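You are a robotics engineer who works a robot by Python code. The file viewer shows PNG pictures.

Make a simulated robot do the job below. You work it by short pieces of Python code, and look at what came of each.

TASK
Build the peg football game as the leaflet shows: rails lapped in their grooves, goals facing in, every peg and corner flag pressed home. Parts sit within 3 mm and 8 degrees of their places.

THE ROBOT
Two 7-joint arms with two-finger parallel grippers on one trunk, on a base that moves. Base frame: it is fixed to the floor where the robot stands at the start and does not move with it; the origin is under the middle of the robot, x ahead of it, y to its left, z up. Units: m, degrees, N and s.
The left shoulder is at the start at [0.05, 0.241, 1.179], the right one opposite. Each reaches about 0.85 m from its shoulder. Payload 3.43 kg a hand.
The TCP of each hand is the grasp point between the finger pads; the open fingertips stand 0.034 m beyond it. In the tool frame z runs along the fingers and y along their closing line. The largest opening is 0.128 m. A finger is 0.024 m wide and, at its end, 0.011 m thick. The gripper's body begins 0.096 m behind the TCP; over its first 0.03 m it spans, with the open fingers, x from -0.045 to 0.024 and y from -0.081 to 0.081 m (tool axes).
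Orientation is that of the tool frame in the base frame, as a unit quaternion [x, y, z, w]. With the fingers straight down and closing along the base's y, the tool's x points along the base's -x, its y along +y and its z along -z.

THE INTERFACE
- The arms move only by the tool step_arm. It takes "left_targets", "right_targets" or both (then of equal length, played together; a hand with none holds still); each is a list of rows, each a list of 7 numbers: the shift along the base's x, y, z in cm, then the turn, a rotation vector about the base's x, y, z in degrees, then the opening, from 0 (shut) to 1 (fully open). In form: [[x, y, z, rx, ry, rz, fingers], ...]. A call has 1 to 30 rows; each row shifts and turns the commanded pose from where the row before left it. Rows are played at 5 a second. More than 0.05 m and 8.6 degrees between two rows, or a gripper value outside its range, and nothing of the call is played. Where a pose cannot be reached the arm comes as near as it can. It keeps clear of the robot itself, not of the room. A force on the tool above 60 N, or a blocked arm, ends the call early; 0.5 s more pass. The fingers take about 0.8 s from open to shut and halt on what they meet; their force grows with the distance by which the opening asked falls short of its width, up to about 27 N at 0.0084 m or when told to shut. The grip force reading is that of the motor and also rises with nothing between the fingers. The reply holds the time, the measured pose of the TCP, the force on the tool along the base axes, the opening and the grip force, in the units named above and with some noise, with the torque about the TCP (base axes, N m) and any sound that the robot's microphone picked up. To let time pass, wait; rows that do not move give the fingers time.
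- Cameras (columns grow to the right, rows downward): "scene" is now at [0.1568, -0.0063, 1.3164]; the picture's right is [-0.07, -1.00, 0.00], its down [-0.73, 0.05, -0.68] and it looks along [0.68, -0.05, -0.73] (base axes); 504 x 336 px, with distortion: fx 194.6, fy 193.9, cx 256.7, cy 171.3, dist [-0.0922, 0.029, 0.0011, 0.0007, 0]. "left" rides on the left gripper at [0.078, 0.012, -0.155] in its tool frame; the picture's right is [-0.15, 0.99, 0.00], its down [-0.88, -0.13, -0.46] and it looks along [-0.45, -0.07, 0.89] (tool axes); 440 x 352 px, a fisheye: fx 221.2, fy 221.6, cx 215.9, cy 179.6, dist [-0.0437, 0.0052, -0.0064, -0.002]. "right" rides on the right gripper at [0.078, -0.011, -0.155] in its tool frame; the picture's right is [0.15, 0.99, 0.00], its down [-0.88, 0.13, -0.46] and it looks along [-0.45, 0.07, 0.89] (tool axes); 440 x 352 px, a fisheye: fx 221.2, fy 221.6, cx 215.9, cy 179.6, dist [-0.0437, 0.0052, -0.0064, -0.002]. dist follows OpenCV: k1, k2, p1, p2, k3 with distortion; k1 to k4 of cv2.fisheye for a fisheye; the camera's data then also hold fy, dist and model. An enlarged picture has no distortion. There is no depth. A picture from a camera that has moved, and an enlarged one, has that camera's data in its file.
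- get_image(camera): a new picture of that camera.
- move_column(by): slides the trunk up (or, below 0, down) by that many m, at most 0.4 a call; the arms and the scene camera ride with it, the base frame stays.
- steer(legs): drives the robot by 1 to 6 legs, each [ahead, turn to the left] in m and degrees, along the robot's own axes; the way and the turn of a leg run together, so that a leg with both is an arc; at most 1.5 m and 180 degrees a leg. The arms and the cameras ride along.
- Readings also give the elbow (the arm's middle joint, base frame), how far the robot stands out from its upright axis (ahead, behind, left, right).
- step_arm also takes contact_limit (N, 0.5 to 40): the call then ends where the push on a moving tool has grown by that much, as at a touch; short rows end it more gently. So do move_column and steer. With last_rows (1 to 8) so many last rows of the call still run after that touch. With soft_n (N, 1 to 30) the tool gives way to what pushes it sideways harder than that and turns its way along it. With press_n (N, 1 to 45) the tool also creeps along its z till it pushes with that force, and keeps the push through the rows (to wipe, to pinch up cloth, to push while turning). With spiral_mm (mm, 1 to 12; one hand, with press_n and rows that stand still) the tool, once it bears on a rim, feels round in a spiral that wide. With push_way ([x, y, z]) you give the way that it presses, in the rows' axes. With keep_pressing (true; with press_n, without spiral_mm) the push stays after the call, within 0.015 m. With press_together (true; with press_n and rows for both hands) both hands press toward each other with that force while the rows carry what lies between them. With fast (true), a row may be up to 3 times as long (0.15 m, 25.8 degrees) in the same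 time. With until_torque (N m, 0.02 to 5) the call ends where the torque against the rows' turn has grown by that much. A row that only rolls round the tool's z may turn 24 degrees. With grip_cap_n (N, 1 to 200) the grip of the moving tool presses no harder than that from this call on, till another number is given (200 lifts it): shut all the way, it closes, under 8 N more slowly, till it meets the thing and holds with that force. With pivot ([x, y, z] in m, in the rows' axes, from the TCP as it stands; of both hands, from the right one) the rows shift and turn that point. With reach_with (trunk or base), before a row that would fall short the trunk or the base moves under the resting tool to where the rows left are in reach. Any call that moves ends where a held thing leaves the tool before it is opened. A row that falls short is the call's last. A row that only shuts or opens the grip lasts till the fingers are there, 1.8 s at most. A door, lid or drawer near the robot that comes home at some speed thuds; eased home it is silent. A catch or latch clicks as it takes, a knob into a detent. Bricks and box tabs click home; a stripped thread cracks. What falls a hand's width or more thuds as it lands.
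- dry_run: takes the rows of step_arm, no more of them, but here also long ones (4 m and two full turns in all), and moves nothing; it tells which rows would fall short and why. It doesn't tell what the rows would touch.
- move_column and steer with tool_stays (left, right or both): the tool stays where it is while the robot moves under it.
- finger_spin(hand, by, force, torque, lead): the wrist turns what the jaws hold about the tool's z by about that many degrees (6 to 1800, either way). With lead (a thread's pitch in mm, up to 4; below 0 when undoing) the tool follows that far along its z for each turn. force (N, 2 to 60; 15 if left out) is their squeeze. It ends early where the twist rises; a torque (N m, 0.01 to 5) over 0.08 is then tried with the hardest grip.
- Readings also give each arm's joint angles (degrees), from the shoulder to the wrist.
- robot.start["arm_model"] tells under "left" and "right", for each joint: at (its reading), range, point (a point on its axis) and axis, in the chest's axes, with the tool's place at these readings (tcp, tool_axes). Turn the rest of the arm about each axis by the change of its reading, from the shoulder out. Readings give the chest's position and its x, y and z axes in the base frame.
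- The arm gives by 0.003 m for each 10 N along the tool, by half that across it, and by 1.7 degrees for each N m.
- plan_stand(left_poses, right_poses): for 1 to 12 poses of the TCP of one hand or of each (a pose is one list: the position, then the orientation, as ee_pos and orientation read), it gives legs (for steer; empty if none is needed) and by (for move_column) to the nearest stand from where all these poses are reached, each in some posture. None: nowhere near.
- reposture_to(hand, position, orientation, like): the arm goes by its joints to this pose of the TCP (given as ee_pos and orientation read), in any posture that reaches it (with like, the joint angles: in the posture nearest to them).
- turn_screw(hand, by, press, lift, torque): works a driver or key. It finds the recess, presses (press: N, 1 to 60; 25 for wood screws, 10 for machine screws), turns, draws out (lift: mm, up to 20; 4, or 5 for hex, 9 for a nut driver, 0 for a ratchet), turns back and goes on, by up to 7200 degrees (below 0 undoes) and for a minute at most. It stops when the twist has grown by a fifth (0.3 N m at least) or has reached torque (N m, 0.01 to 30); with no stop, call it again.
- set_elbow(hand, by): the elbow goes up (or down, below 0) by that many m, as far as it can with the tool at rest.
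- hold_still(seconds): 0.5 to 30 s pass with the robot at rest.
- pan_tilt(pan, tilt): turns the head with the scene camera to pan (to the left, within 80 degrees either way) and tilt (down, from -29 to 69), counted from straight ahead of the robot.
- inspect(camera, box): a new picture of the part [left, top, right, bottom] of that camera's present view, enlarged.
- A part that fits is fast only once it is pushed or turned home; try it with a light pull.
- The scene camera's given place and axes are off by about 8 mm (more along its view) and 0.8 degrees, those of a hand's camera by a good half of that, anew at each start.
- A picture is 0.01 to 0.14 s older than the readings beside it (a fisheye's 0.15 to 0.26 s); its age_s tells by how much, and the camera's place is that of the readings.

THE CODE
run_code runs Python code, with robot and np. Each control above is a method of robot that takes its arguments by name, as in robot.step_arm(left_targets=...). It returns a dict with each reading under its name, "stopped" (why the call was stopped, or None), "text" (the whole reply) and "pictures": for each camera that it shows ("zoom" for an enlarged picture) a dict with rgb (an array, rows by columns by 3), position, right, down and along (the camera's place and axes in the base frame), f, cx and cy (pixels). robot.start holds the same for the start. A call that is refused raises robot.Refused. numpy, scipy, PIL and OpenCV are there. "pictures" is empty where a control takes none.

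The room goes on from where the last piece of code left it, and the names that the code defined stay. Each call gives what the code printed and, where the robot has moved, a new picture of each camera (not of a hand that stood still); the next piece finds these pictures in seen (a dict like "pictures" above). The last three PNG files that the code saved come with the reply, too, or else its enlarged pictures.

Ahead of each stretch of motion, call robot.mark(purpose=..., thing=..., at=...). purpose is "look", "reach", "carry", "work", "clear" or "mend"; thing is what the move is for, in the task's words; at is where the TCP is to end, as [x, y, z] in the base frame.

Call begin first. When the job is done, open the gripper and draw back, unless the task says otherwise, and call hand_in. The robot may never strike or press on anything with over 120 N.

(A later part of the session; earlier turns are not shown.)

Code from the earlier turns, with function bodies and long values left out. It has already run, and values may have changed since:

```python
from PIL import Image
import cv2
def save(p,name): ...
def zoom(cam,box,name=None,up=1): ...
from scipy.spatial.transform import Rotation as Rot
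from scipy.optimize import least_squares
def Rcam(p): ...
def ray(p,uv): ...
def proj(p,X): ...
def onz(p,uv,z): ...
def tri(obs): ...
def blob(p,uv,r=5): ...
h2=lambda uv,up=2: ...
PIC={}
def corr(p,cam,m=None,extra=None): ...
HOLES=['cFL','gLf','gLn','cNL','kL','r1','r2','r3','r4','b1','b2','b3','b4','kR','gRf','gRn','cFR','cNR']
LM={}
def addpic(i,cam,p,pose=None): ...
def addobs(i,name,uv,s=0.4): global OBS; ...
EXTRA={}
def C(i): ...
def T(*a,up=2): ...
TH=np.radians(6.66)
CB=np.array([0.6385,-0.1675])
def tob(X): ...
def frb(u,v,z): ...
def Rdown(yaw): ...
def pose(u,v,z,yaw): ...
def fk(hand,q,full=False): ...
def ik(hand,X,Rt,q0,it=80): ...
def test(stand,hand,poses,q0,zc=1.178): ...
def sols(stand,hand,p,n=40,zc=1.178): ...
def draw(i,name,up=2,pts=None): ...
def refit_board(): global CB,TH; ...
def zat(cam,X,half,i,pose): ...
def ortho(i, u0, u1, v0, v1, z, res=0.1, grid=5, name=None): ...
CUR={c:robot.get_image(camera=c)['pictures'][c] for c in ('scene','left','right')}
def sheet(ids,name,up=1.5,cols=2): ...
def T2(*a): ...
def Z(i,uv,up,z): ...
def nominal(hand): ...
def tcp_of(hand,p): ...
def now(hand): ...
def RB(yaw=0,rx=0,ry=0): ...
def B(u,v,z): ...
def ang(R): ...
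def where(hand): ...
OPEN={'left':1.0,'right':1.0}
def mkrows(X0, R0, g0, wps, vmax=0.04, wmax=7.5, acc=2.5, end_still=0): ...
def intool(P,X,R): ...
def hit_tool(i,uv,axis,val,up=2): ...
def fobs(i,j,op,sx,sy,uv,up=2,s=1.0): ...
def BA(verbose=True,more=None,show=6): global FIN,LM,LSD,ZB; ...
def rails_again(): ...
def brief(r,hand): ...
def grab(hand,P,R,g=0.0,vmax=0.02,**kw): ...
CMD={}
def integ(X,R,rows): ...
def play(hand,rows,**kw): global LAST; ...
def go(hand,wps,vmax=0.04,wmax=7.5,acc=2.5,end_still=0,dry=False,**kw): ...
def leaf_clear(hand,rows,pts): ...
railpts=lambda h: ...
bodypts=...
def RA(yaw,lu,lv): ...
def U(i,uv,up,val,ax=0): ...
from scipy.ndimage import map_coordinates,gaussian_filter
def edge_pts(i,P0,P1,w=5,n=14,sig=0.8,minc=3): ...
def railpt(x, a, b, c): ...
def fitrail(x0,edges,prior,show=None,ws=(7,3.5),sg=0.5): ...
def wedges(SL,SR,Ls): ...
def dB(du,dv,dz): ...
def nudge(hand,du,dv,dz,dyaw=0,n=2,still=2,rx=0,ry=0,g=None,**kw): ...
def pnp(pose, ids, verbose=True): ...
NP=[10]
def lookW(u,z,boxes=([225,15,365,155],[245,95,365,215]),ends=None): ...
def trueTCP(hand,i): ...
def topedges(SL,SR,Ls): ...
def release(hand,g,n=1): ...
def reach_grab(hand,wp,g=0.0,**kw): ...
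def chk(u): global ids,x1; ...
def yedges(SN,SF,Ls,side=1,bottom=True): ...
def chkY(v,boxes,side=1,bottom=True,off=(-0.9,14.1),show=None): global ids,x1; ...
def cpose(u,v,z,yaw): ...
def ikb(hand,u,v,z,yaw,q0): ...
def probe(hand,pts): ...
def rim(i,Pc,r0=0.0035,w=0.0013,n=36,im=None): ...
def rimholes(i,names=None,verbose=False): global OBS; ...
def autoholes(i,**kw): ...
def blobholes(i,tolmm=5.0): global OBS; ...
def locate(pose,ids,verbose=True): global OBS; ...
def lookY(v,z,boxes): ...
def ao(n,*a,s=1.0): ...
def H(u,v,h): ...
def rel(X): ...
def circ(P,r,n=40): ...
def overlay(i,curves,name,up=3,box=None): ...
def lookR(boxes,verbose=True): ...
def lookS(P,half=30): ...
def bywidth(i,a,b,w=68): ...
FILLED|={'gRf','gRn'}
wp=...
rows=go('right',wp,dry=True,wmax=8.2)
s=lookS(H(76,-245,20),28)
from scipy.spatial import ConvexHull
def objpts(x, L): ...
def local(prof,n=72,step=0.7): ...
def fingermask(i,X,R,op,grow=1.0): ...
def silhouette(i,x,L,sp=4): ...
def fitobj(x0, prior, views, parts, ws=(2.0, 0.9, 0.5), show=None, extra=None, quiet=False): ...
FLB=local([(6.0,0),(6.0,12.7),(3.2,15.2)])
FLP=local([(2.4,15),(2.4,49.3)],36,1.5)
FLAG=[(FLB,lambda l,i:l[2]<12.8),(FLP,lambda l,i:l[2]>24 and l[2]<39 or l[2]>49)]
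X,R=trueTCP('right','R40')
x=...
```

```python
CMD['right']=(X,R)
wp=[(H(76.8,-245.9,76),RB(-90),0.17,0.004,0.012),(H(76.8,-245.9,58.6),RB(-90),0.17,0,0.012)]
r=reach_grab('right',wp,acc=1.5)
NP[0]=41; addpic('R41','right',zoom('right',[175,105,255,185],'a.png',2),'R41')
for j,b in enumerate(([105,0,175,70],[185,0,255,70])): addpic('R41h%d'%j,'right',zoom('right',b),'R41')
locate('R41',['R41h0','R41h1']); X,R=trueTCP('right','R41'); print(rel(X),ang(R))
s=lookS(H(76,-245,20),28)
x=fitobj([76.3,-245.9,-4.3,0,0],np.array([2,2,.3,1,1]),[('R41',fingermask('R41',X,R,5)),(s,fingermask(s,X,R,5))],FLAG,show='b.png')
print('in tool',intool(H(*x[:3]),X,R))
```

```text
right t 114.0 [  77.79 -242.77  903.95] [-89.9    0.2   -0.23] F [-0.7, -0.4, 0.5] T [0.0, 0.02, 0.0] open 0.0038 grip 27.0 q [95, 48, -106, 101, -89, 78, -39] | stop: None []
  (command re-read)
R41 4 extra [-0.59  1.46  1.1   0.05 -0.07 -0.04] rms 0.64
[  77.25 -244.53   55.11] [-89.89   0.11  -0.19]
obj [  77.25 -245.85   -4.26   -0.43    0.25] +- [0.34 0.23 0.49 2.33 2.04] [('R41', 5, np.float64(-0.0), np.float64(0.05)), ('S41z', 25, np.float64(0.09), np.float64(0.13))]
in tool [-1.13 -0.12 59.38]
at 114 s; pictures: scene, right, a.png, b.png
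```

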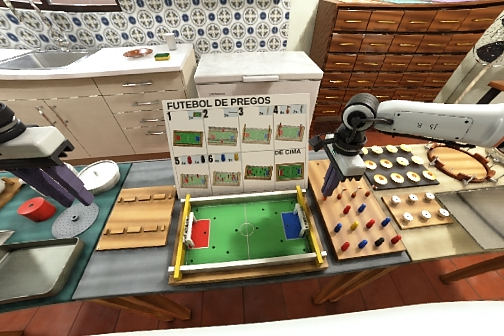

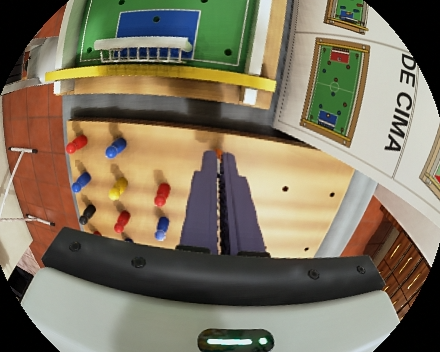

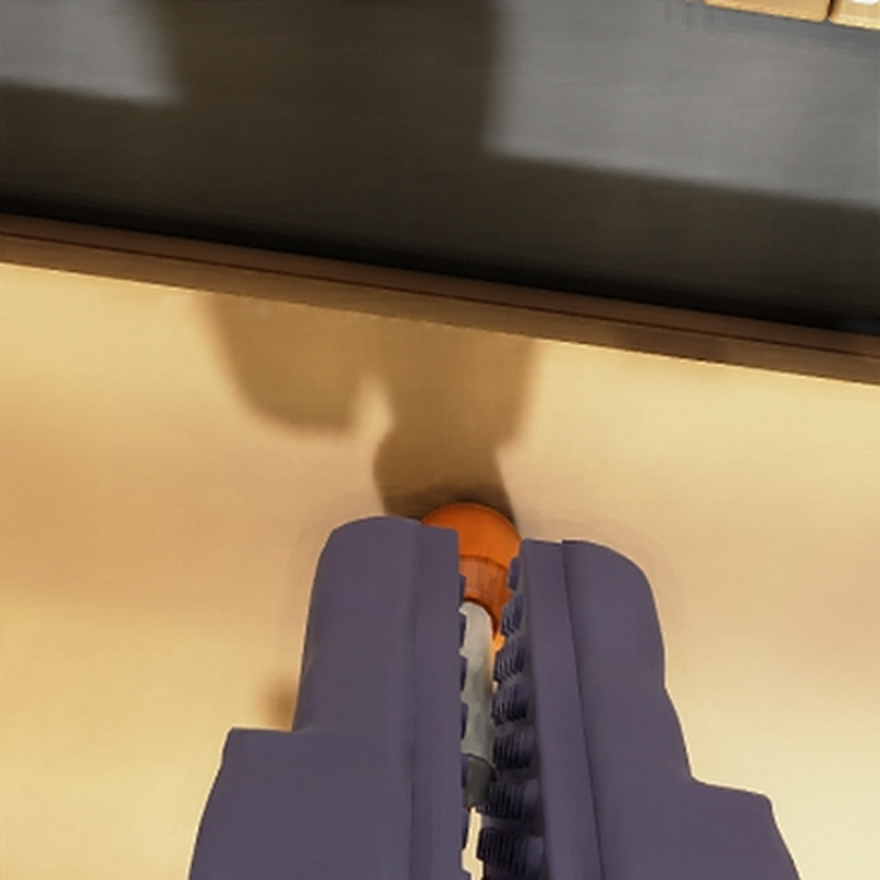

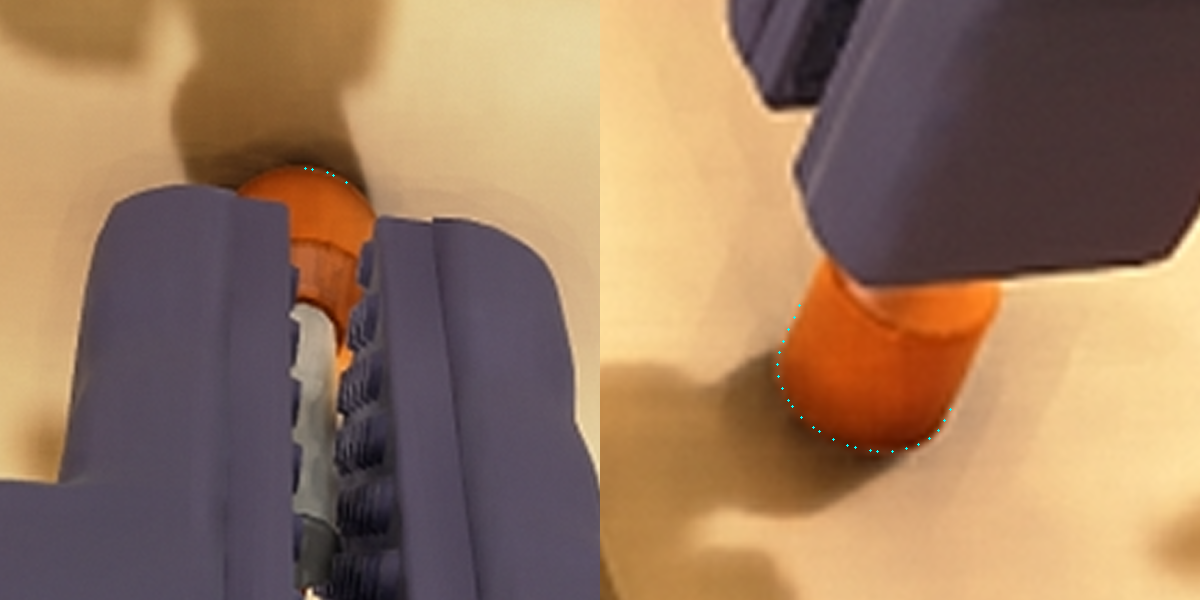

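```python
def fingermask(i,X,R,op,grow=0.3):
    q=C(i); h,w=PIC[i][1]['rgb'].shape[:2]; m=np.zeros((h,w),np.uint8); g=grow; bx=[]
    for s in (-1,1):
        bx+=[((-13-g,11.1+g),(s*(op/2+3.2-g)-.3,s*(op/2+14+g)-.3),(8,34+g)),((-13-g,10.5+g),(s*(op/2-g)-.3,s*(op/2+5)),(-96,30+g)),((-15-g,13+g),(s*(op/2+3-g),s*(op/2+21+g)),(-96,9+g))]
    bx+=[((-46,26),(-82,82),(-130,-95))]
    for b in bx:
        P=X+R.apply(np.array([[x,y,z] for x in b[0] for y in b[1] for z in b[2]])/1000)
        if (((P-q['position'])@q['along'])<0.005).any(): continue
        cv2.fillConvexPoly(m,cv2.convexHull(np.clip(proj(q,P),-5000,5000).astype(np.int32)),1)
    return m
x=fitobj([76.3,-245.9,-4.3,0,0],np.array([2,2,.3,.3,.3]),[('R41',fingermask('R41',X,R,3.8)),(s,fingermask(s,X,R,3.8,1))],FLAG)
TOOLP=intool(H(*x[:3]),X,R); print('in tool',TOOLP)
def carry(hole,toolp,yaw=-90,hh=128,gap=13,via=None):
    X,R=CMD['right']; p=rel(X); t=rel(LM[hole]-RB(yaw).apply(np.array([toolp[0],toolp[1],0])/1000)); g=OPEN['right']
    wp=[(H(p[0],p[1],p[2]+12),R,g,0.004,0.012),(H(p[0],p[1],hh),RB(yaw),g,0.025,0.03)]+(via or [])+[(H(t[0],t[1],hh),RB(yaw),g,0.025,0.045),(H(t[0],t[1],toolp[2]+gap),RB(yaw),g,0,0.02)]
    return wp
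CMD['right']=(X,R); wp=carry('cFL',[TOOLP[0],-0.45,TOOLP[2]],hh=115)
rows=go('right',wp,dry=True); print(leaf_clear('right',rows,bodypts))
robot.mark(purpose='carry',thing='first corner flag, to the far left corner',at=list(H(72.6,142.4,59)))
r=go('right',wp,end_still=2)
```

```text
obj [  77.02 -245.72   -4.     -0.02   -0.05] +- [0.17 0.16 0.37 0.6  0.62] [('R41', 17, np.float64(-0.03), np.float64(0.04)), ('S41z', 28, np.float64(0.15), np.float64(0.16))]
in tool [-1.   -0.34 59.11]
15 rows every row is in reach
61.58516963761383
right t 118.0 [ 74.15 143.7  924.4 ] [-89.9    0.2   -0.18] F [-1.1, 0.0, -0.1] T [-0.02, 0.02, -0.03] open 0.0038 grip 27.1 q [89, -18, -95, 54, -88, 86, -20] | stop: None []
  (command re-read)
at 118 s; pictures: scene, right
```

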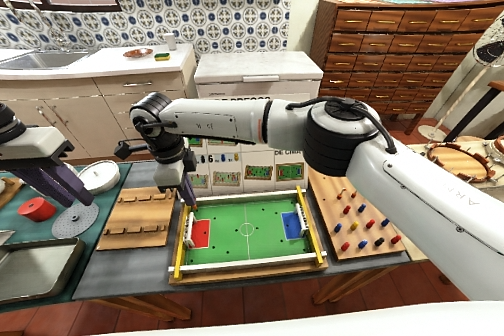

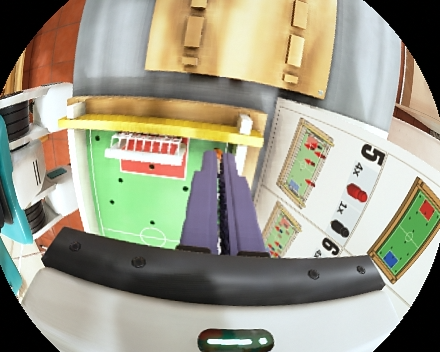

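```python
def lookR2(verbose=True,hand='right'):
    NP[0]+=1; k=hand[0].upper()+'%d'%NP[0]; X,R=now(hand); addpic(k+'full',hand,CUR[hand],k); q=C(k+'full'); m=fingermask(k+'full',X,R,OPEN_MM.get(hand,5),0.3) if False else None
    pts=[]
    for h in HOLES:
        if h in FILLED or ((LM[h]-q['position'])@q['along'])<0.05: continue
        uv=proj(q,LM[h])[0]
        if 25<uv[0]<415 and 8<uv[1]<250: pts.append(uv)
    ids=[k+'o']; addpic(k+'o',hand,zoom(hand,[178,108,252,182]),k)
    pts=sorted(pts,key=lambda p:p[0])
    while pts:
        grp=[pts[0]]
        for p in pts[1:]:
            g=np.array(grp+[p])
            if (g.max(0)-g.min(0)).max()<66: grp.append(p)
        pts=[p for p in pts if not any(p is g for g in grp)]; g=np.array(grp); c=(g.max(0)+g.min(0))/2; hw=max(37,(g.max(0)-g.min(0)).max()/2+12)
        b=[int(max(c[0]-hw,0)),int(max(c[1]-hw,0)),int(min(c[0]+hw,440)),int(min(c[1]+hw,352))]
        i=k+'_%d'%len(ids); addpic(i,hand,zoom(hand,b),k); ids.append(i)
    locate(k,ids[1:],verbose); X,R=trueTCP(hand,ids[0])
    if verbose: print('true',rel(X),ang(R))
    return ids[0],X,R
def lookS(P,half=28):
    k='S%d'%NP[0]; CUR['scene']=robot.get_image(camera='scene')['pictures']['scene']
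    zat('scene',P,half,k+'z',k); ids=[k+'z']
    for j,v in enumerate((85,-85)): zat('scene',H(0,v,0),48,k+'_%d'%j,k); ids.append(k+'_%d'%j)
    locate(k,ids,False)
    if k not in EXTRA: EXTRA[k]=EXTRA['S39']
    return k+'z'
def held(parts,toolp,op,useS=True,show='a.png',zs=0.4):
    i,X,R=lookR2(); P=X+R.apply(np.array(toolp)/1000); s=lookS(P+[0,0,.008]); a=ang(R)
    x0=np.r_[rel(P),-a[1],-a[2]]
    ex=lambda x:(intool(objpts(x,np.zeros((1,3)))[0],X,R)*0+R.inv().apply(objpts(x,np.zeros((1,3)))[0]-X)*1000-toolp)/np.array([1.0,0.25,zs])*0.5
    views=[(i,fingermask(i,X,R,op))]+([(s,fingermask(s,X,R,op,1))] if useS else [])
    x=fitobj(x0,np.array([9,9,9,.4,.4]),views,parts,show=show,extra=ex); tp=intool(H(*x[:3]),X,R); print('in tool',tp)
    return x,X,R,tp,i,s
TOOLP=np.array([-1.0,-0.4,59.2])
x,X,R,tp,i,s=held(FLAG,TOOLP,3.8); print('to hole',(rel(LM['cFL'])-x[:3]).round(2)); draw(s,'b.png')
```

```text
R42 6 extra [-1.18 -0.88  1.23  0.04 -0.06 -0.03] rms 0.67
true [ 72.75 143.83  74.38] [-89.9    0.13  -0.16]
obj [ 72.35 143.01  16.25  -0.     0.13] +- [0.11 0.11 0.25 0.89 0.8 ] [('R42o', 17, np.float64(-0.03), np.float64(0.23)), ('S42z', 18, np.float64(0.01), np.float64(0.07))]
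in tool [-0.66 -0.53 58.13]
to hole [ -0.19  -1.7  -16.25]
at 118 s; pictures: a.png, b.png
```

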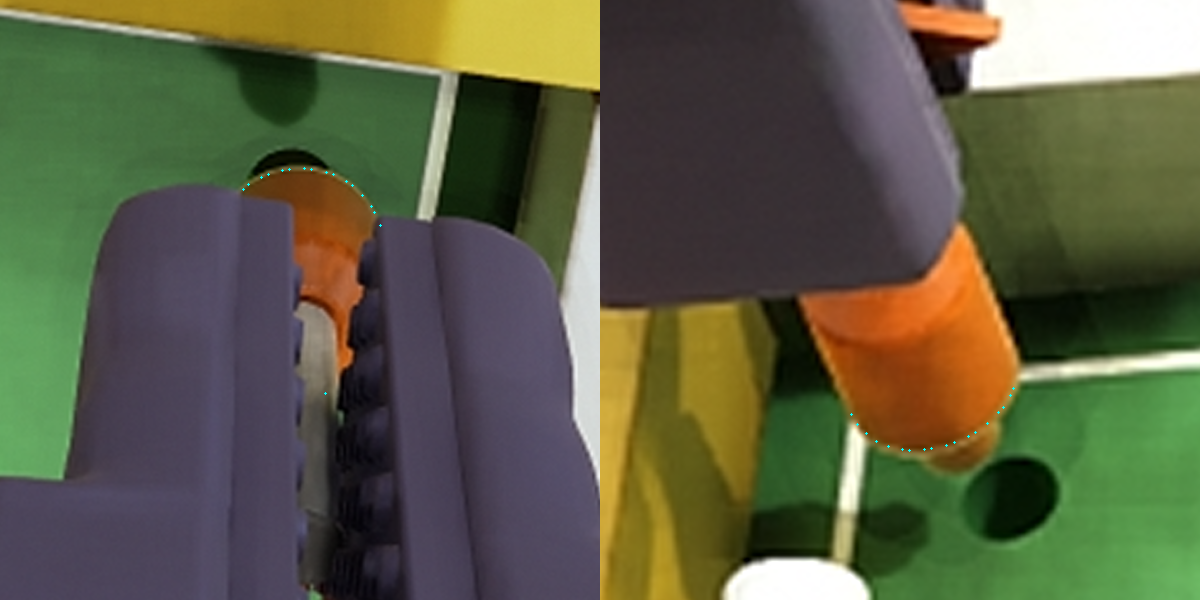

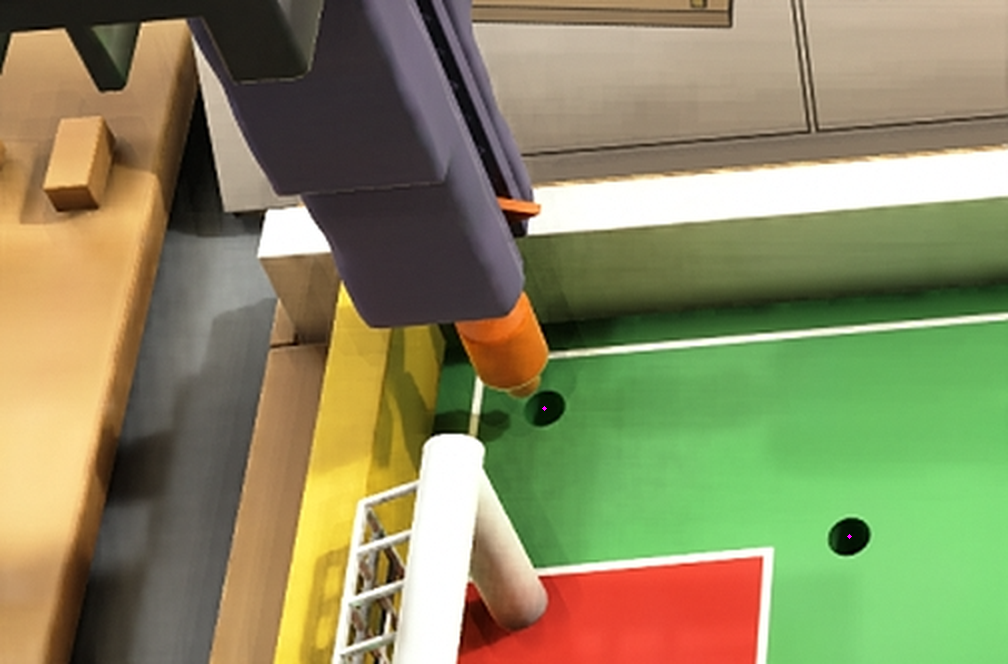

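```python
TOOLP=np.array([-0.8,-0.45,58.5])
r=nudge('right',-0.2,-1.7,-6.5,n=2,still=2)
x,X,R,tp,i,s=held(FLAG,TOOLP,3.8); d=(rel(LM['cFL'])-x[:3]).round(2); print('to hole',d)
```

```text
right t 118.8 [ 72.18 140.86 917.3 ] [-89.88   0.27  -0.32] F [-0.2, 0.5, -0.2] T [0.03, 0.02, 0.0] open 0.0038 grip 26.7 q [88, -18, -95, 54, -89, 86, -20] | stop: None []
  meas-cmd [-1.77 -1.15 -0.59] [ 0.02  0.07 -0.14]
R43 6 extra [ 0.   -0.89 -0.55  0.1   0.04 -0.01] rms 0.62
true [ 72.1  142.18  68.78] [-89.86   0.28  -0.22]
obj [ 71.73 141.07   9.37  -0.28   0.33] +- [0.15 0.1  0.25 0.8  0.85] [('R43o', 17, np.float64(-0.03), np.float64(0.13)), ('S43z', 16, np.float64(0.03), np.float64(0.04))]
in tool [-0.88 -0.67 59.41]
to hole [ 0.43  0.24 -9.37]
at 119 s; pictures: scene, right, a.png
```

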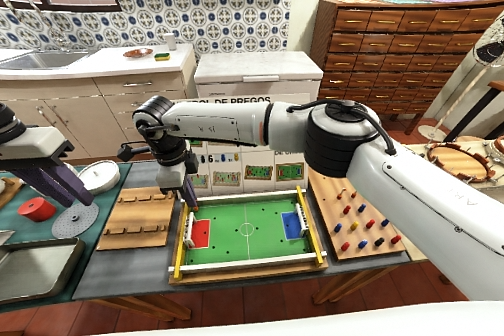

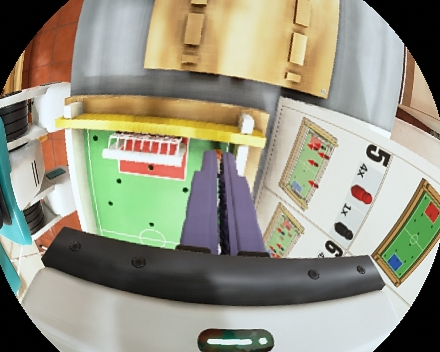

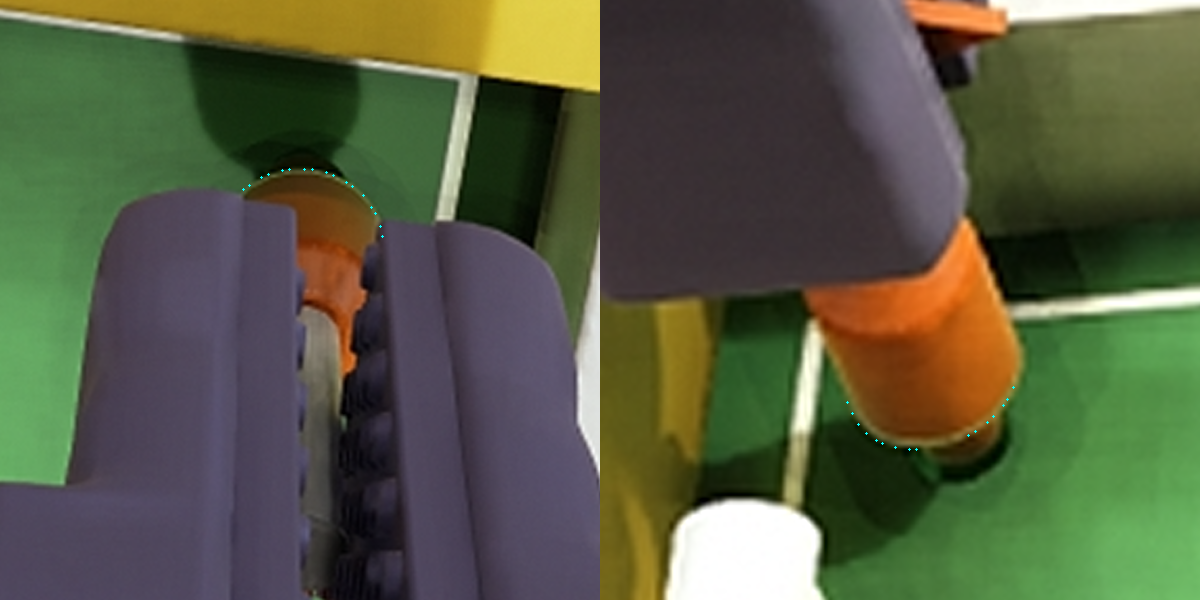

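```python
robot.mark(purpose='work',thing='press the first corner flag home',at=list(H(72.6,142.4,59)))
rows=[[*map(float,dB(0.3,0.15,-1.5)*100),0,0,0,0]]+[[0,0,-0.15,0,0,0,0]]*9
r=play('right',rows,contact_limit=8); print(r['text'].split('\n')[-3:])
FILLED.add('cFL')
x,X,R,tp,i,s=held(FLAG,np.array([-0.8,-0.45,58.9]),3.8); d=(rel(LM['cFL'])-x[:3]).round(2); print('to hole',d)
```

```text
right t 120.6 [ 72.5  141.62 911.88] [-89.85   0.21  -0.17] F [0.2, 0.7, 0.1] T [0.02, -0.03, -0.02] open 0.0038 grip 26.7 q [88, -18, -96, 54, -89, 85, -20] | stop: stopped in row 6 (right hand): the force on the tool changed by as much as was asked; the commanded pose now lies on the row's line, as far along as the tool got ["stopped in row 6 (right hand): the force on the tool changed by as much as was asked; the commanded pose now lies on the row's line, as far along as the tool got"]
  (command re-read)
['chest axes: [[0.9967, 0.0815, 0.0001], [-0.0815, 0.9967, 0.0], [-0.0001, 0.0, 1.0]]', 'head pan, tilt: [-4.2, 46.8]', "stopped in row 6 (right hand): the force on the tool changed by as much as was asked; the commanded pose now lies on the row's line, as far along as the tool got"]
R44 7 extra [ 0.47 -0.83  0.41 -0.   -0.11  0.01] rms 0.69
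true [ 72.55 142.18  62.68] [-89.9    0.11  -0.19]
obj [ 71.93 141.41   3.76  -0.17   0.25] +- [0.11 0.08 0.22 0.81 0.81] [('R44o', 17, np.float64(0.03), np.float64(0.06)), ('S44z', 18, np.float64(-0.01), np.float64(0.09))]
in tool [-0.58 -0.74 58.92]
to hole [ 0.23 -0.1  -3.76]
at 121 s; pictures: scene, right, a.png
```

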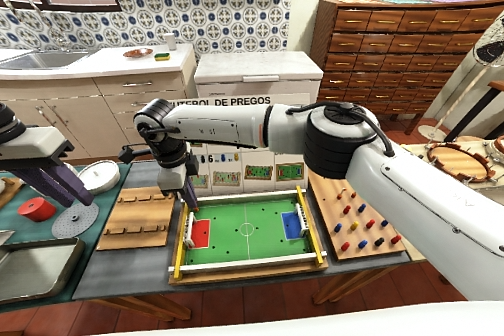

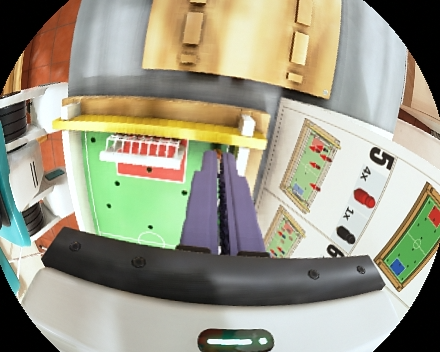

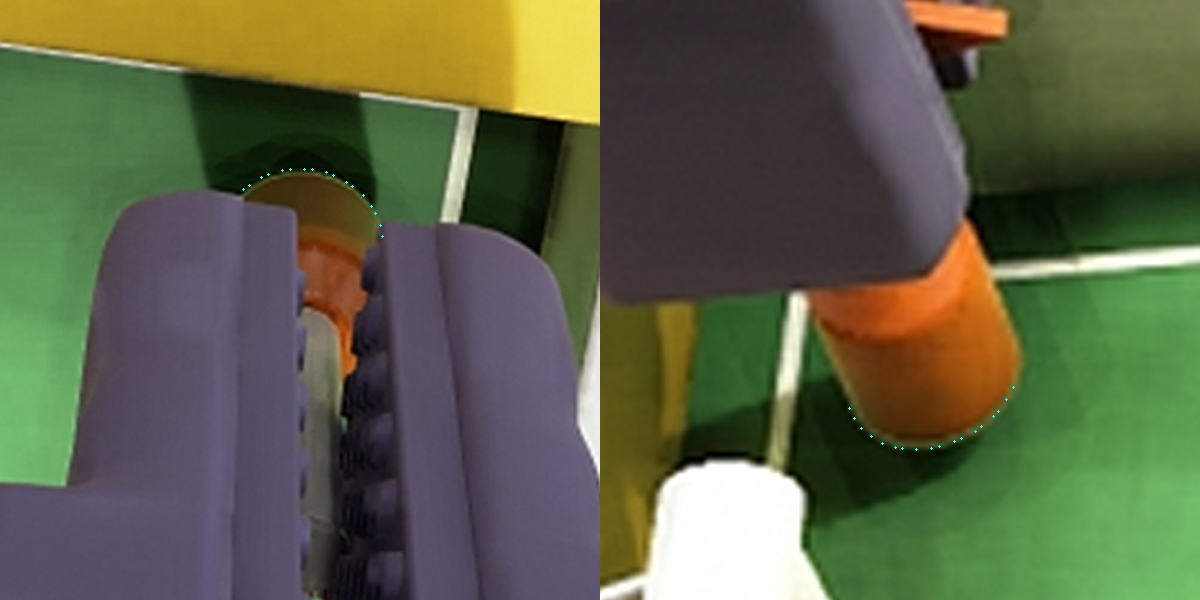

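```python
r=nudge('right',0,0,0,n=1,still=4,press_n=20)
x,X,R,tp,i,s=held(FLAG,np.array([-0.8,-0.45,58.9]),3.8,zs=2); d=(rel(LM['cFL'])-x[:3]).round(2); print('to hole',d)
```

```text
right t 121.8 [ 73.16 141.14 907.47] [-89.82   0.42  -0.2 ] F [-0.4, -2.0, 18.9] T [-0.18, 0.01, -0.01] open 0.0038 grip 27.0 q [87, -18, -96, 54, -89, 85, -20] | stop: None ['heard: snap']
  (command re-read)
R45 7 extra [-0.2  -1.14 -0.28  0.01 -0.12  0.05] rms 0.55
true [ 72.41 142.21  58.71] [-89.92   0.33  -0.2 ]
obj [ 72.12 141.34   0.19  -0.23   0.04] +- [0.11 0.1  0.19 0.85 0.94] [('R45o', 18, np.float64(-0.0), np.float64(0.07)), ('S45z', 17, np.float64(-0.03), np.float64(0.07))]
in tool [-0.67 -0.62 58.52]
to hole [ 0.04 -0.03 -0.19]
at 122 s; pictures: scene, right, a.png
```

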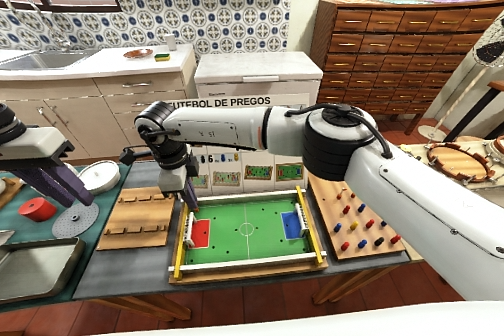

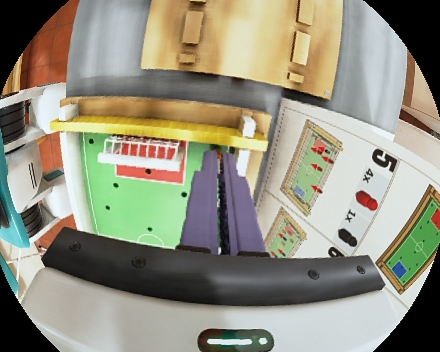

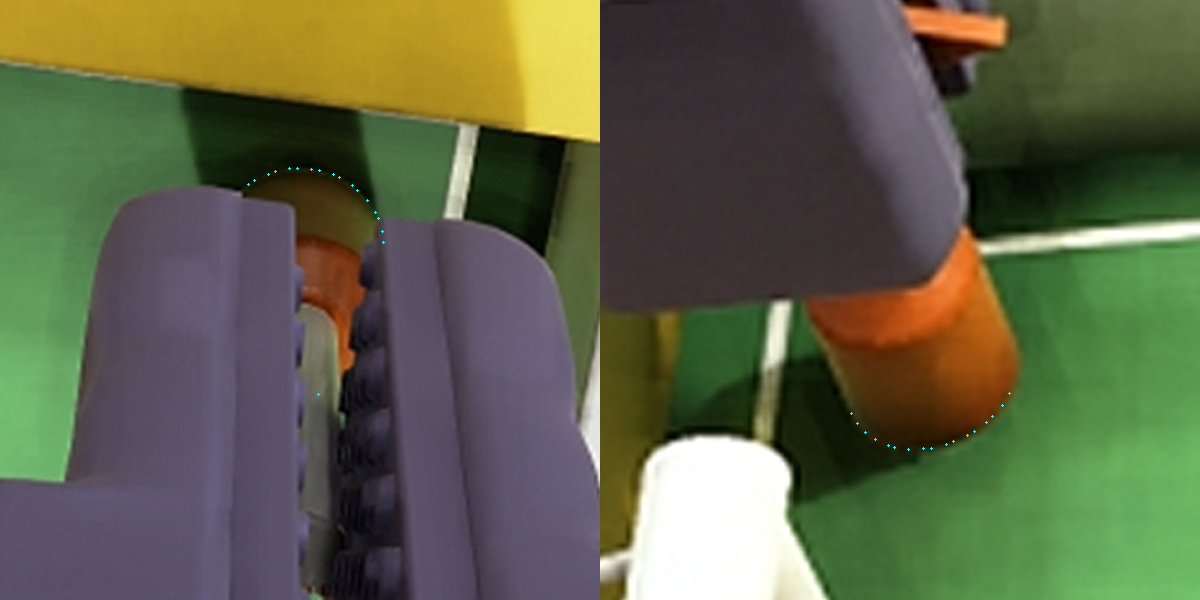

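```python
def letgo(thing,g,X,R,off=-7.5):
    robot.mark(purpose='clear',thing=thing,at=list(X+[0,0,0.05]))
    r=play('right',release('right',g)); CMD['right']=(X+dB(0,0,off),RB(round(ang(R)[0]/5)*5))
def fetch(thing,u,v,hg,g,yaw=-90,hh=115,hover=24,via=None,g0=None):
    X,R=CMD['right']; p=rel(X); g0=g0 or OPEN['right']
    robot.mark(purpose='reach',thing=thing,at=list(H(u,v,hg)))
    wp=[(H(p[0],p[1],p[2]+22),R,g0,0.0,0.03),(H(p[0],p[1],hh),R,g0,0.022,0.035)]+(via or [])+[(H(u,v,hh),RB(yaw),g,0.022,0.045),(H(u,v,hg+hover),RB(yaw),g,0,0.02)]
    rows=mkrows(X,R,OPEN['right'],wp,wmax=8.2)
    if rows[0][2]<0.8: dz=0.8-rows[0][2]; rows[0][2]+=dz; rows[1][2]-=dz/2; rows[2][2]-=dz/2
    rows+=[[0,0,0,0,0,0,g]]*2
    assert leaf_clear('right',rows,bodypts)>20
    t=robot.dry_run(right_targets=rows[:30])['text']; assert 'every row' in t,t
    return play('right',rows)
def seerack(parts,u,v,op,show='a.png'):
    i,X,R=lookR2(); s=lookS(H(u,v,8))
    x=fitobj([u,v,-4.3,0,0],np.array([2,2,.2,.3,.3]),[(i,fingermask(i,X,R,op)),(s,fingermask(s,X,R,op,1))],parts,show=show,ws=(3,1.2,.6)); tp=intool(H(*x[:3]),X,R); print('in tool',tp)
    return x,X,R,tp
letgo('first corner flag',0.07,X,R)
r=fetch('second corner flag',76.7,-293.7,59.5,0.17)
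x,X,R,tp=seerack(FLAG,76.3,-293.7,22)
```

```text
right t 123.5 [ 71.7  142.19 909.03] [-89.77  -0.    -0.24] F [-0.9, -0.3, -0.4] T [0.01, 0.0, -0.02] open 0.009 grip 0.0 q [88, -18, -96, 54, -89, 85, -20] | stop: None []
  meas-cmd [-1.45  1.05  1.56] [ 0.05 -0.42 -0.04]
right t 126.9 [  77.89 -296.13  931.34] [-89.84  -0.07  -0.33] F [-0.2, 0.0, -0.1] T [-0.01, -0.02, -0.01] open 0.0211 grip 0.0 q [91, 55, -94, 100, -90, 87, -47] | stop: None []
  meas-cmd [ 1.19 -2.43 -0.62] [ 0.16 -0.07 -0.33]
R46 2 extra [-0.43 -0.16  0.34 -0.01 -0.05  0.02] rms 0.06
true [  77.32 -296.26   82.52] [-89.88  -0.1   -0.34]
obj [  76.16 -293.82   -4.22   -0.06    0.22] +- [0.09 0.11 0.18 0.15 0.17] [('R46o', 49, np.float64(-0.06), np.float64(0.08)), ('R46o', 25, np.float64(-0.03), np.float64(0.08)), ('S46z', 55, np.float64(0.11), np.float64(0.13)), ('S46z', 24, np.float64(0.05), np.float64(0.06))]
in tool [ 2.96 -1.   86.72]
at 127 s; pictures: scene, right, a.png
```

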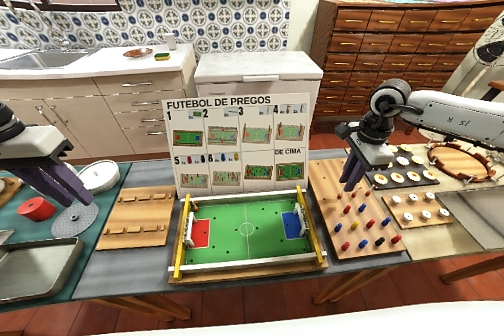

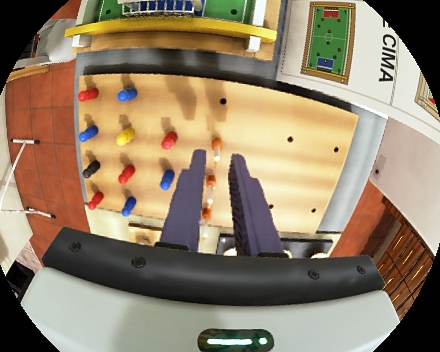

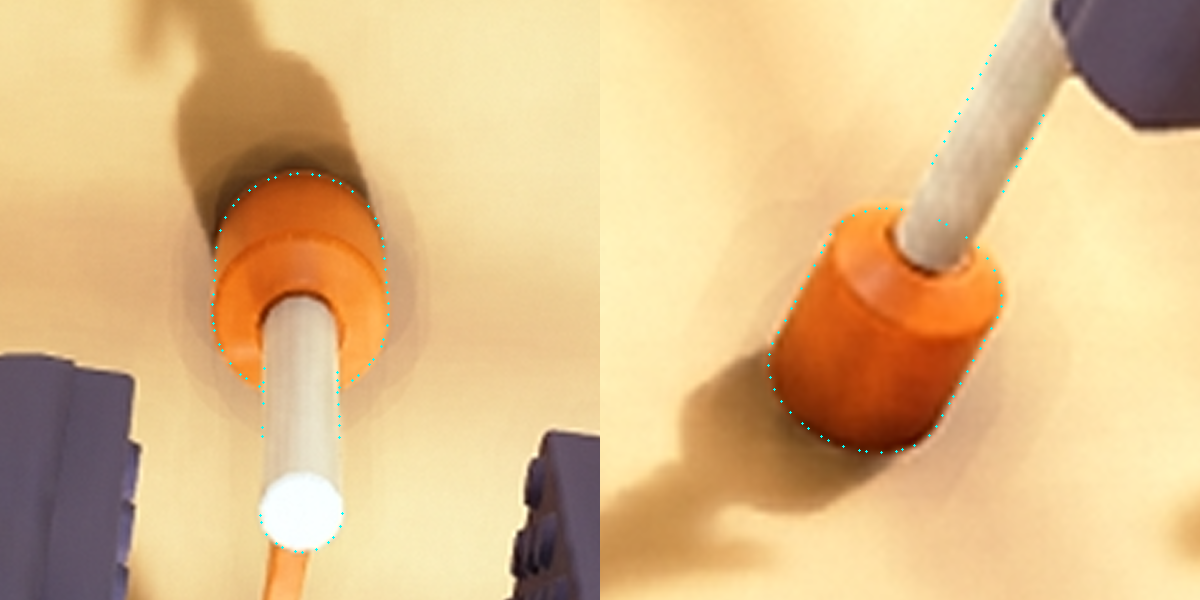

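```python
def pick(parts,x,X,R,hg,op,yaw=-90,xo=0.0,lo=None,hi=None):
    CMD['right']=(X,R); g=OPEN['right']; t=rel(H(x[0],x[1],0)-RB(yaw).apply(np.array([xo,-0.55,0])/1000)); h0=rel(X)[2]
    wp=[(H(t[0],t[1],h0-8),RB(yaw),g,0.004,0.012),(H(t[0],t[1],hg),RB(yaw),g,0,0.012)]
    r=reach_grab('right',wp,acc=1.5); op=r['right_opening']*1000
    assert lo<op<hi,op
    i,X,R=lookR2(); s=lookS(H(x[0],x[1],8))
    tz=rel(X)[2]+4.3; y=fitobj([x[0],x[1],-4.3,0,0],np.array([1,1,.2,.3,.3]),[(i,fingermask(i,X,R,op)),(s,fingermask(s,X,R,op,1))],parts,show='b.png'); tp=intool(H(*y[:3]),X,R); print('in tool',tp)
    CMD['right']=(X,R); return np.array([tp[0],-0.55,tp[2]]),op
def bring(thing,hole,parts,toolp,op,yaw=-90,hh=128,via=None,gap=13):
    wp=carry(hole,toolp,yaw,hh,gap,via); rows=mkrows(*CMD['right'],OPEN['right'],wp,wmax=8.2)
    assert leaf_clear('right',rows,bodypts)>20
    t=robot.dry_run(right_targets=rows[:30])['text']; assert 'every row' in t,t
    robot.mark(purpose='carry',thing=thing,at=list(wp[-1][0]-[0,0,gap/1000]))
    r=go('right',wp,wmax=8.2,end_still=2); assert not r['stopped']
    x,X,R,tp,i,s=held(parts,toolp,op,zs=1.0); d=(rel(LM[hole])-x[:3]).round(2); print('to hole',d); return x,X,R,tp,d
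TOOLP,op=pick(FLAG,x,X,R,59.5,4,lo=2.5,hi=6)
x,X,R,tp,d=bring('second corner flag, to the far right corner','cFR',FLAG,TOOLP,op,hh=116)
```

```text
right t 128.7 [  76.24 -292.29  907.71] [-90.43  -0.05   0.13] F [0.4, -0.5, 1.3] T [-0.02, -0.01, 0.01] open 0.0035 grip 26.5 q [88, 55, -95, 100, -92, 84, -46] | stop: None []
  meas-cmd [-0.47  1.53 -0.25] [-0.43 -0.05  0.13]
R47 3 extra [0.12 0.05 0.98 0.02 0.06 0.  ] rms 0.35
true [  76.6  -292.69   58.38] [-90.41   0.     0.16]
obj [  76.1  -293.52   -3.72   -0.12   -0.11] +- [0.13 0.14 0.3  0.7  0.68] [('R47o', 19, np.float64(-0.01), np.float64(0.04)), ('S47z', 33, np.float64(0.14), np.float64(0.14))]
in tool [-1.   -0.49 62.1 ]
right t 131.2 [  72.19 -139.86  926.61] [-89.87   0.03   0.07] F [-0.6, 0.0, -0.1] T [-0.02, -0.01, -0.02] open 0.0035 grip 26.9 q [89, 34, -94, 100, -91, 86, -26] | stop: None []
  meas-cmd [-0.48  0.41  3.05] [0.13 0.03 0.07]
R48 6 extra [-0.33 -1.02  0.27  0.08 -0.03 -0.03] rms 0.87
true [  71.63 -138.94   77.34] [-89.86  -0.02   0.14]
obj [  70.87 -140.     15.52    0.18   -0.12] +- [0.17 0.17 0.44 0.94 0.8 ] [('R48o', 13, np.float64(-0.28), np.float64(0.28)), ('S48z', 22, np.float64(-0.02), np.float64(0.11))]
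in tool [-1.21 -0.74 61.82]
to hole [  1.25  -1.27 -15.52]
at 131 s; pictures: scene, right, b.png, a.png
```

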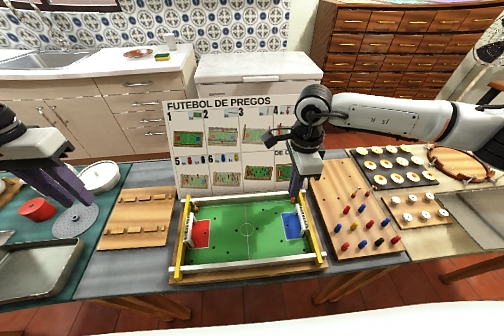

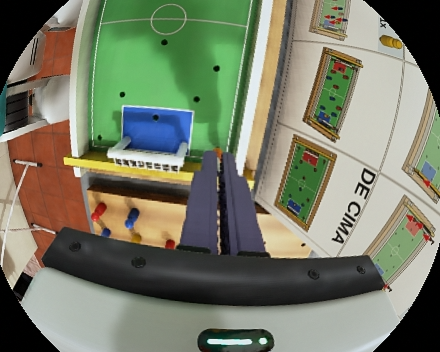

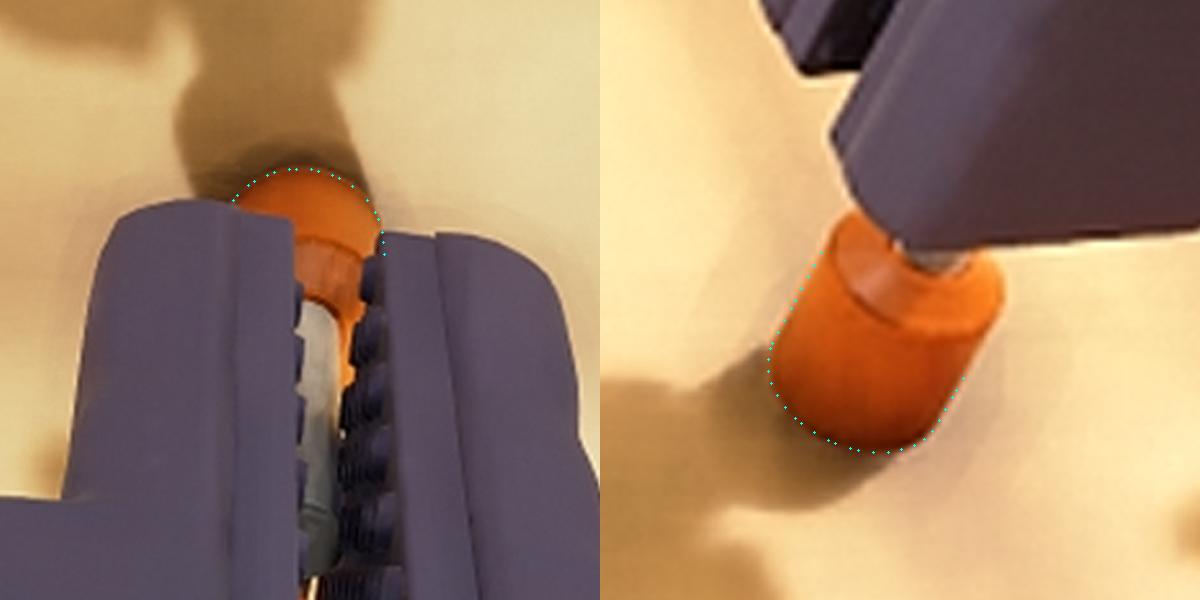

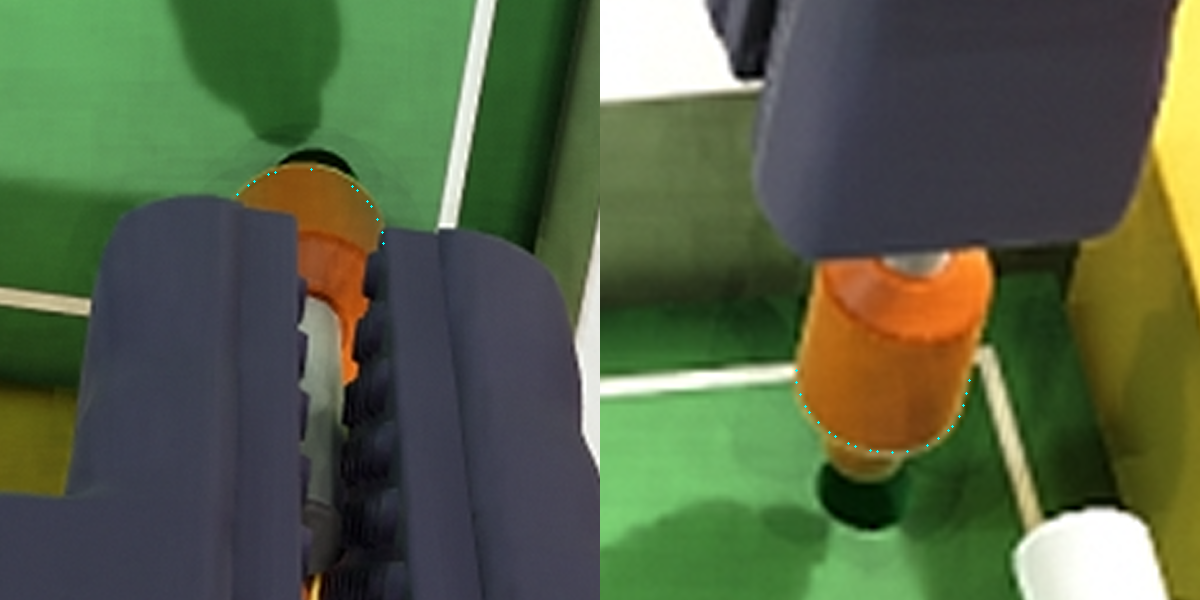

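```python
def align(hole,parts,toolp,op,d,h=9.8):
    r=nudge('right',d[0],d[1],min(d[2]+h,0),n=2,still=2); assert not r['stopped']
    x,X,R,tp,i,s=held(parts,toolp,op,zs=0.7); d=(rel(LM[hole])-x[:3]).round(2); print('to hole',d); return x,X,R,tp,d
def push(thing,hole,parts,toolp,op,d,X,F=22):
    robot.mark(purpose='work',thing='press '+thing+' home',at=list(X+dB(*d)))
    g=OPEN['right']; n=int(np.ceil((-d[2]+10)/2.0))
    rows=[[*map(float,dB(0.8*d[0],0.8*d[1],-1.0)*100),0,0,0,g]]+[[0,0,-0.2,0,0,0,g]]*n
    r=play('right',rows,contact_limit=F); FILLED.add(hole)
    x,X,R,tp,i,s=held(parts,toolp,op,zs=2,show='c.png'); d=(rel(LM[hole])-x[:3]).round(2); print('to hole',d,'SNAP' if 'snap' in r['text'] else 'no snap')
    return x,X,R,d,'snap' in r['text']
x,X,R,tp,d=align('cFR',FLAG,TOOLP,op,d)
if np.hypot(d[0],d[1])<0.9: x,X,R,d,ok=push('the second corner flag','cFR',FLAG,TOOLP,op,d,X)
```

```text
right t 132.1 [  72.74 -141.86  920.47] [-89.94   0.06   0.18] F [0.3, 1.4, 1.0] T [0.01, -0.02, -0.03] open 0.0035 grip 26.7 q [89, 34, -94, 99, -92, 85, -26] | stop: None []
  meas-cmd [-1.18 -0.32  2.63] [0.06 0.06 0.18]
R49 6 extra [ 0.38 -0.93 -0.04  0.03 -0.05 -0.06] rms 0.63
true [  72.81 -140.9    71.58] [-89.92  -0.01   0.2 ]
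obj [  72.03 -141.6     8.82   -0.12   -0.18] +- [0.18 0.12 0.36 0.88 0.79] [('R49o', 19, np.float64(0.02), np.float64(0.1)), ('S49z', 22, np.float64(0.01), np.float64(0.06))]
in tool [-0.91 -0.77 62.76]
to hole [ 0.09  0.33 -8.82]
right t 134.9 [  72.82 -139.32  911.65] [-89.88  -0.12   0.16] F [-2.4, 0.6, 1.8] T [0.1, 0.11, 0.02] open 0.0035 grip 27.0 q [89, 34, -96, 99, -91, 84, -26] | stop: stopped in row 11 (right hand): the force on the tool changed by as much as was asked; the commanded pose now lies on the row's line, as far along as the tool got ['heard: snap', "stopped in row 11 (right hand): the force on the tool changed by as much as was asked; the commanded pose now lies on the row's line, as far along as the tool got"]
  (command re-read)
R50 6 extra [ 0.34 -1.05  1.92  0.03  0.01 -0.1 ] rms 0.84
true [  73.15 -139.12   60.97] [-89.78  -0.16   0.19]
obj [  72.24 -141.      0.23    0.22   -0.18] +- [0.13 0.13 0.3  0.81 0.79] [('R50o', 15, np.float64(-0.02), np.float64(0.03)), ('S50z', 22, np.float64(0.01), np.float64(0.05))]
in tool [-2.07 -0.75 60.74]
to hole [-0.12 -0.27 -0.23] SNAP
at 135 s; pictures: scene, right, a.png, c.png
```

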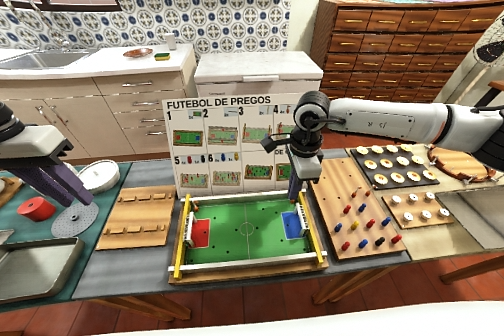

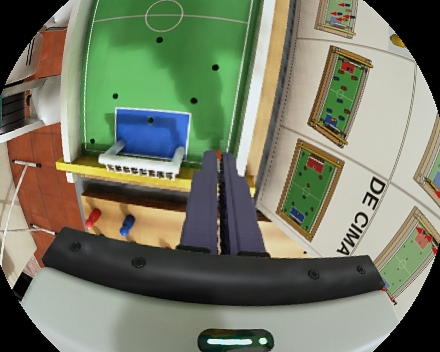

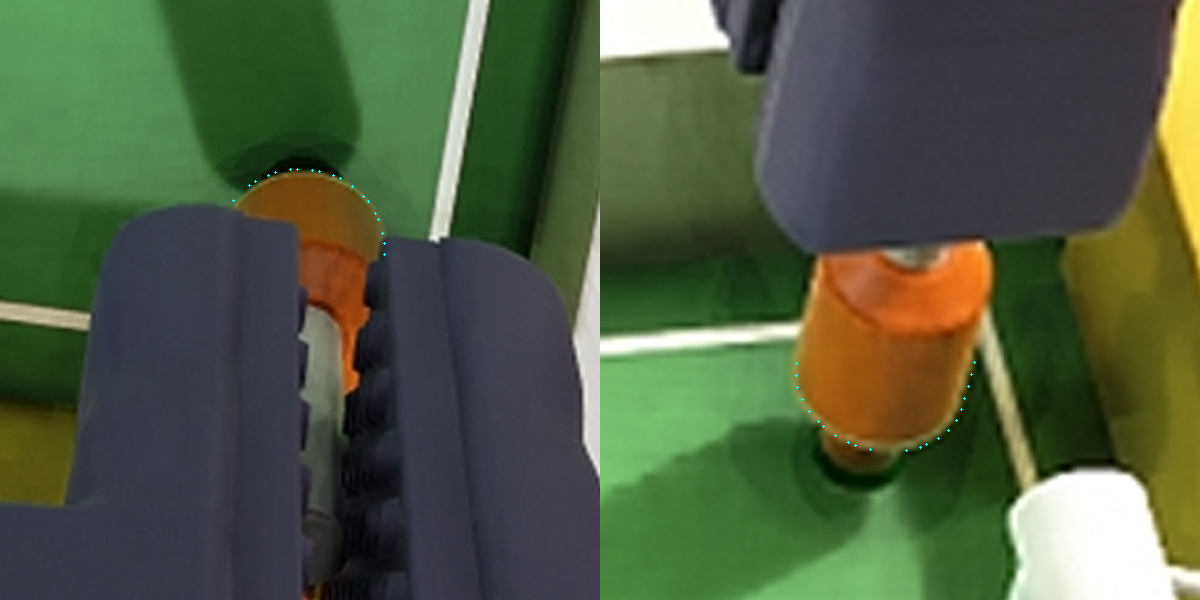

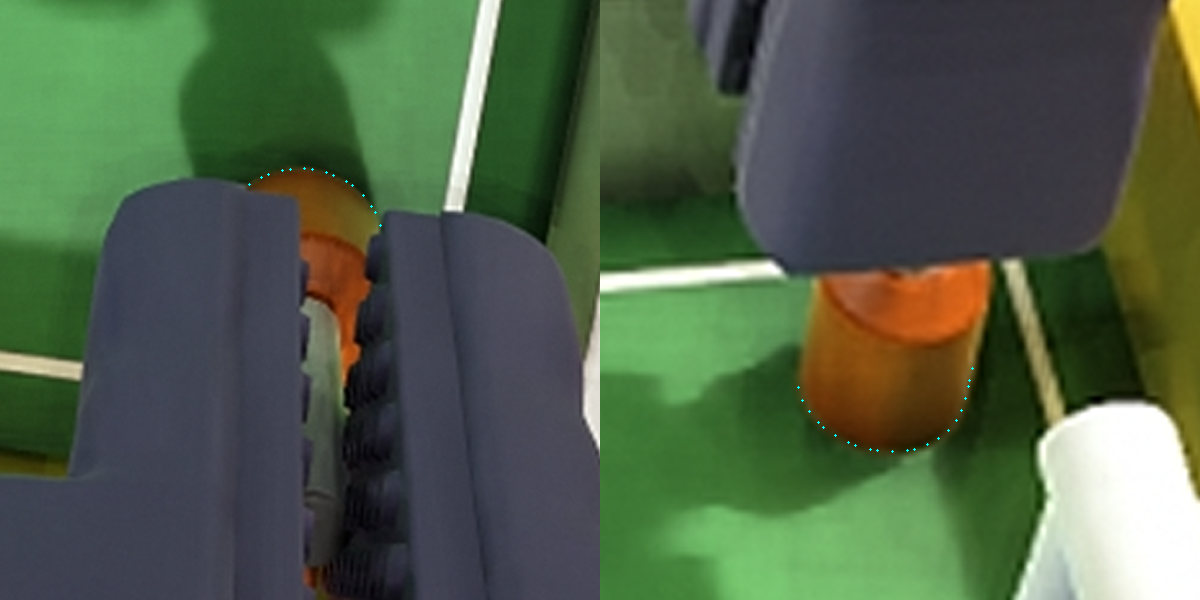

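```python
letgo('second corner flag',0.07,X,R,off=0)
r=fetch('third corner flag',76.7,-341.7,59.5,0.17,hh=108)
x,X,R,tp=seerack(FLAG,76.2,-341.7,22)
```

```text
right t 135.6 [  74.   -140.41  909.53] [-89.92   0.04   0.06] F [-0.4, 0.1, 0.1] T [-0.02, 0.02, 0.01] open 0.0093 grip 0.1 q [89, 34, -96, 99, -92, 84, -26] | stop: None []
  meas-cmd [ 1.17 -1.09 -2.12] [-0.04  0.16 -0.1 ]
right t 138.1 [  78.6  -344.55  932.48] [-89.58   0.04   0.02] F [0.1, -0.4, 0.1] T [0.01, 0.01, 0.0] open 0.0216 grip 0.1 q [90, 60, -92, 98, -90, 88, -55] | stop: None []
  meas-cmd [ 1.9  -2.85  0.53] [0.42 0.04 0.02]
no holes in R51
true [  78.6  -344.55   84.03] [-89.58   0.04   0.02]
obj [  76.47 -342.2    -4.65   -0.11    0.58] +- [0.13 0.18 0.22 0.22 0.38] [('R51o', 41, np.float64(0.1), np.float64(0.24)), ('R51o', 20, np.float64(-0.15), np.float64(0.15)), ('S51z', 54, np.float64(0.05), np.float64(0.1)), ('S51z', 27, np.float64(-0.06), np.float64(0.07))]
in tool [ 2.33 -2.17 88.68]
at 138 s; pictures: scene, right, a.png
```

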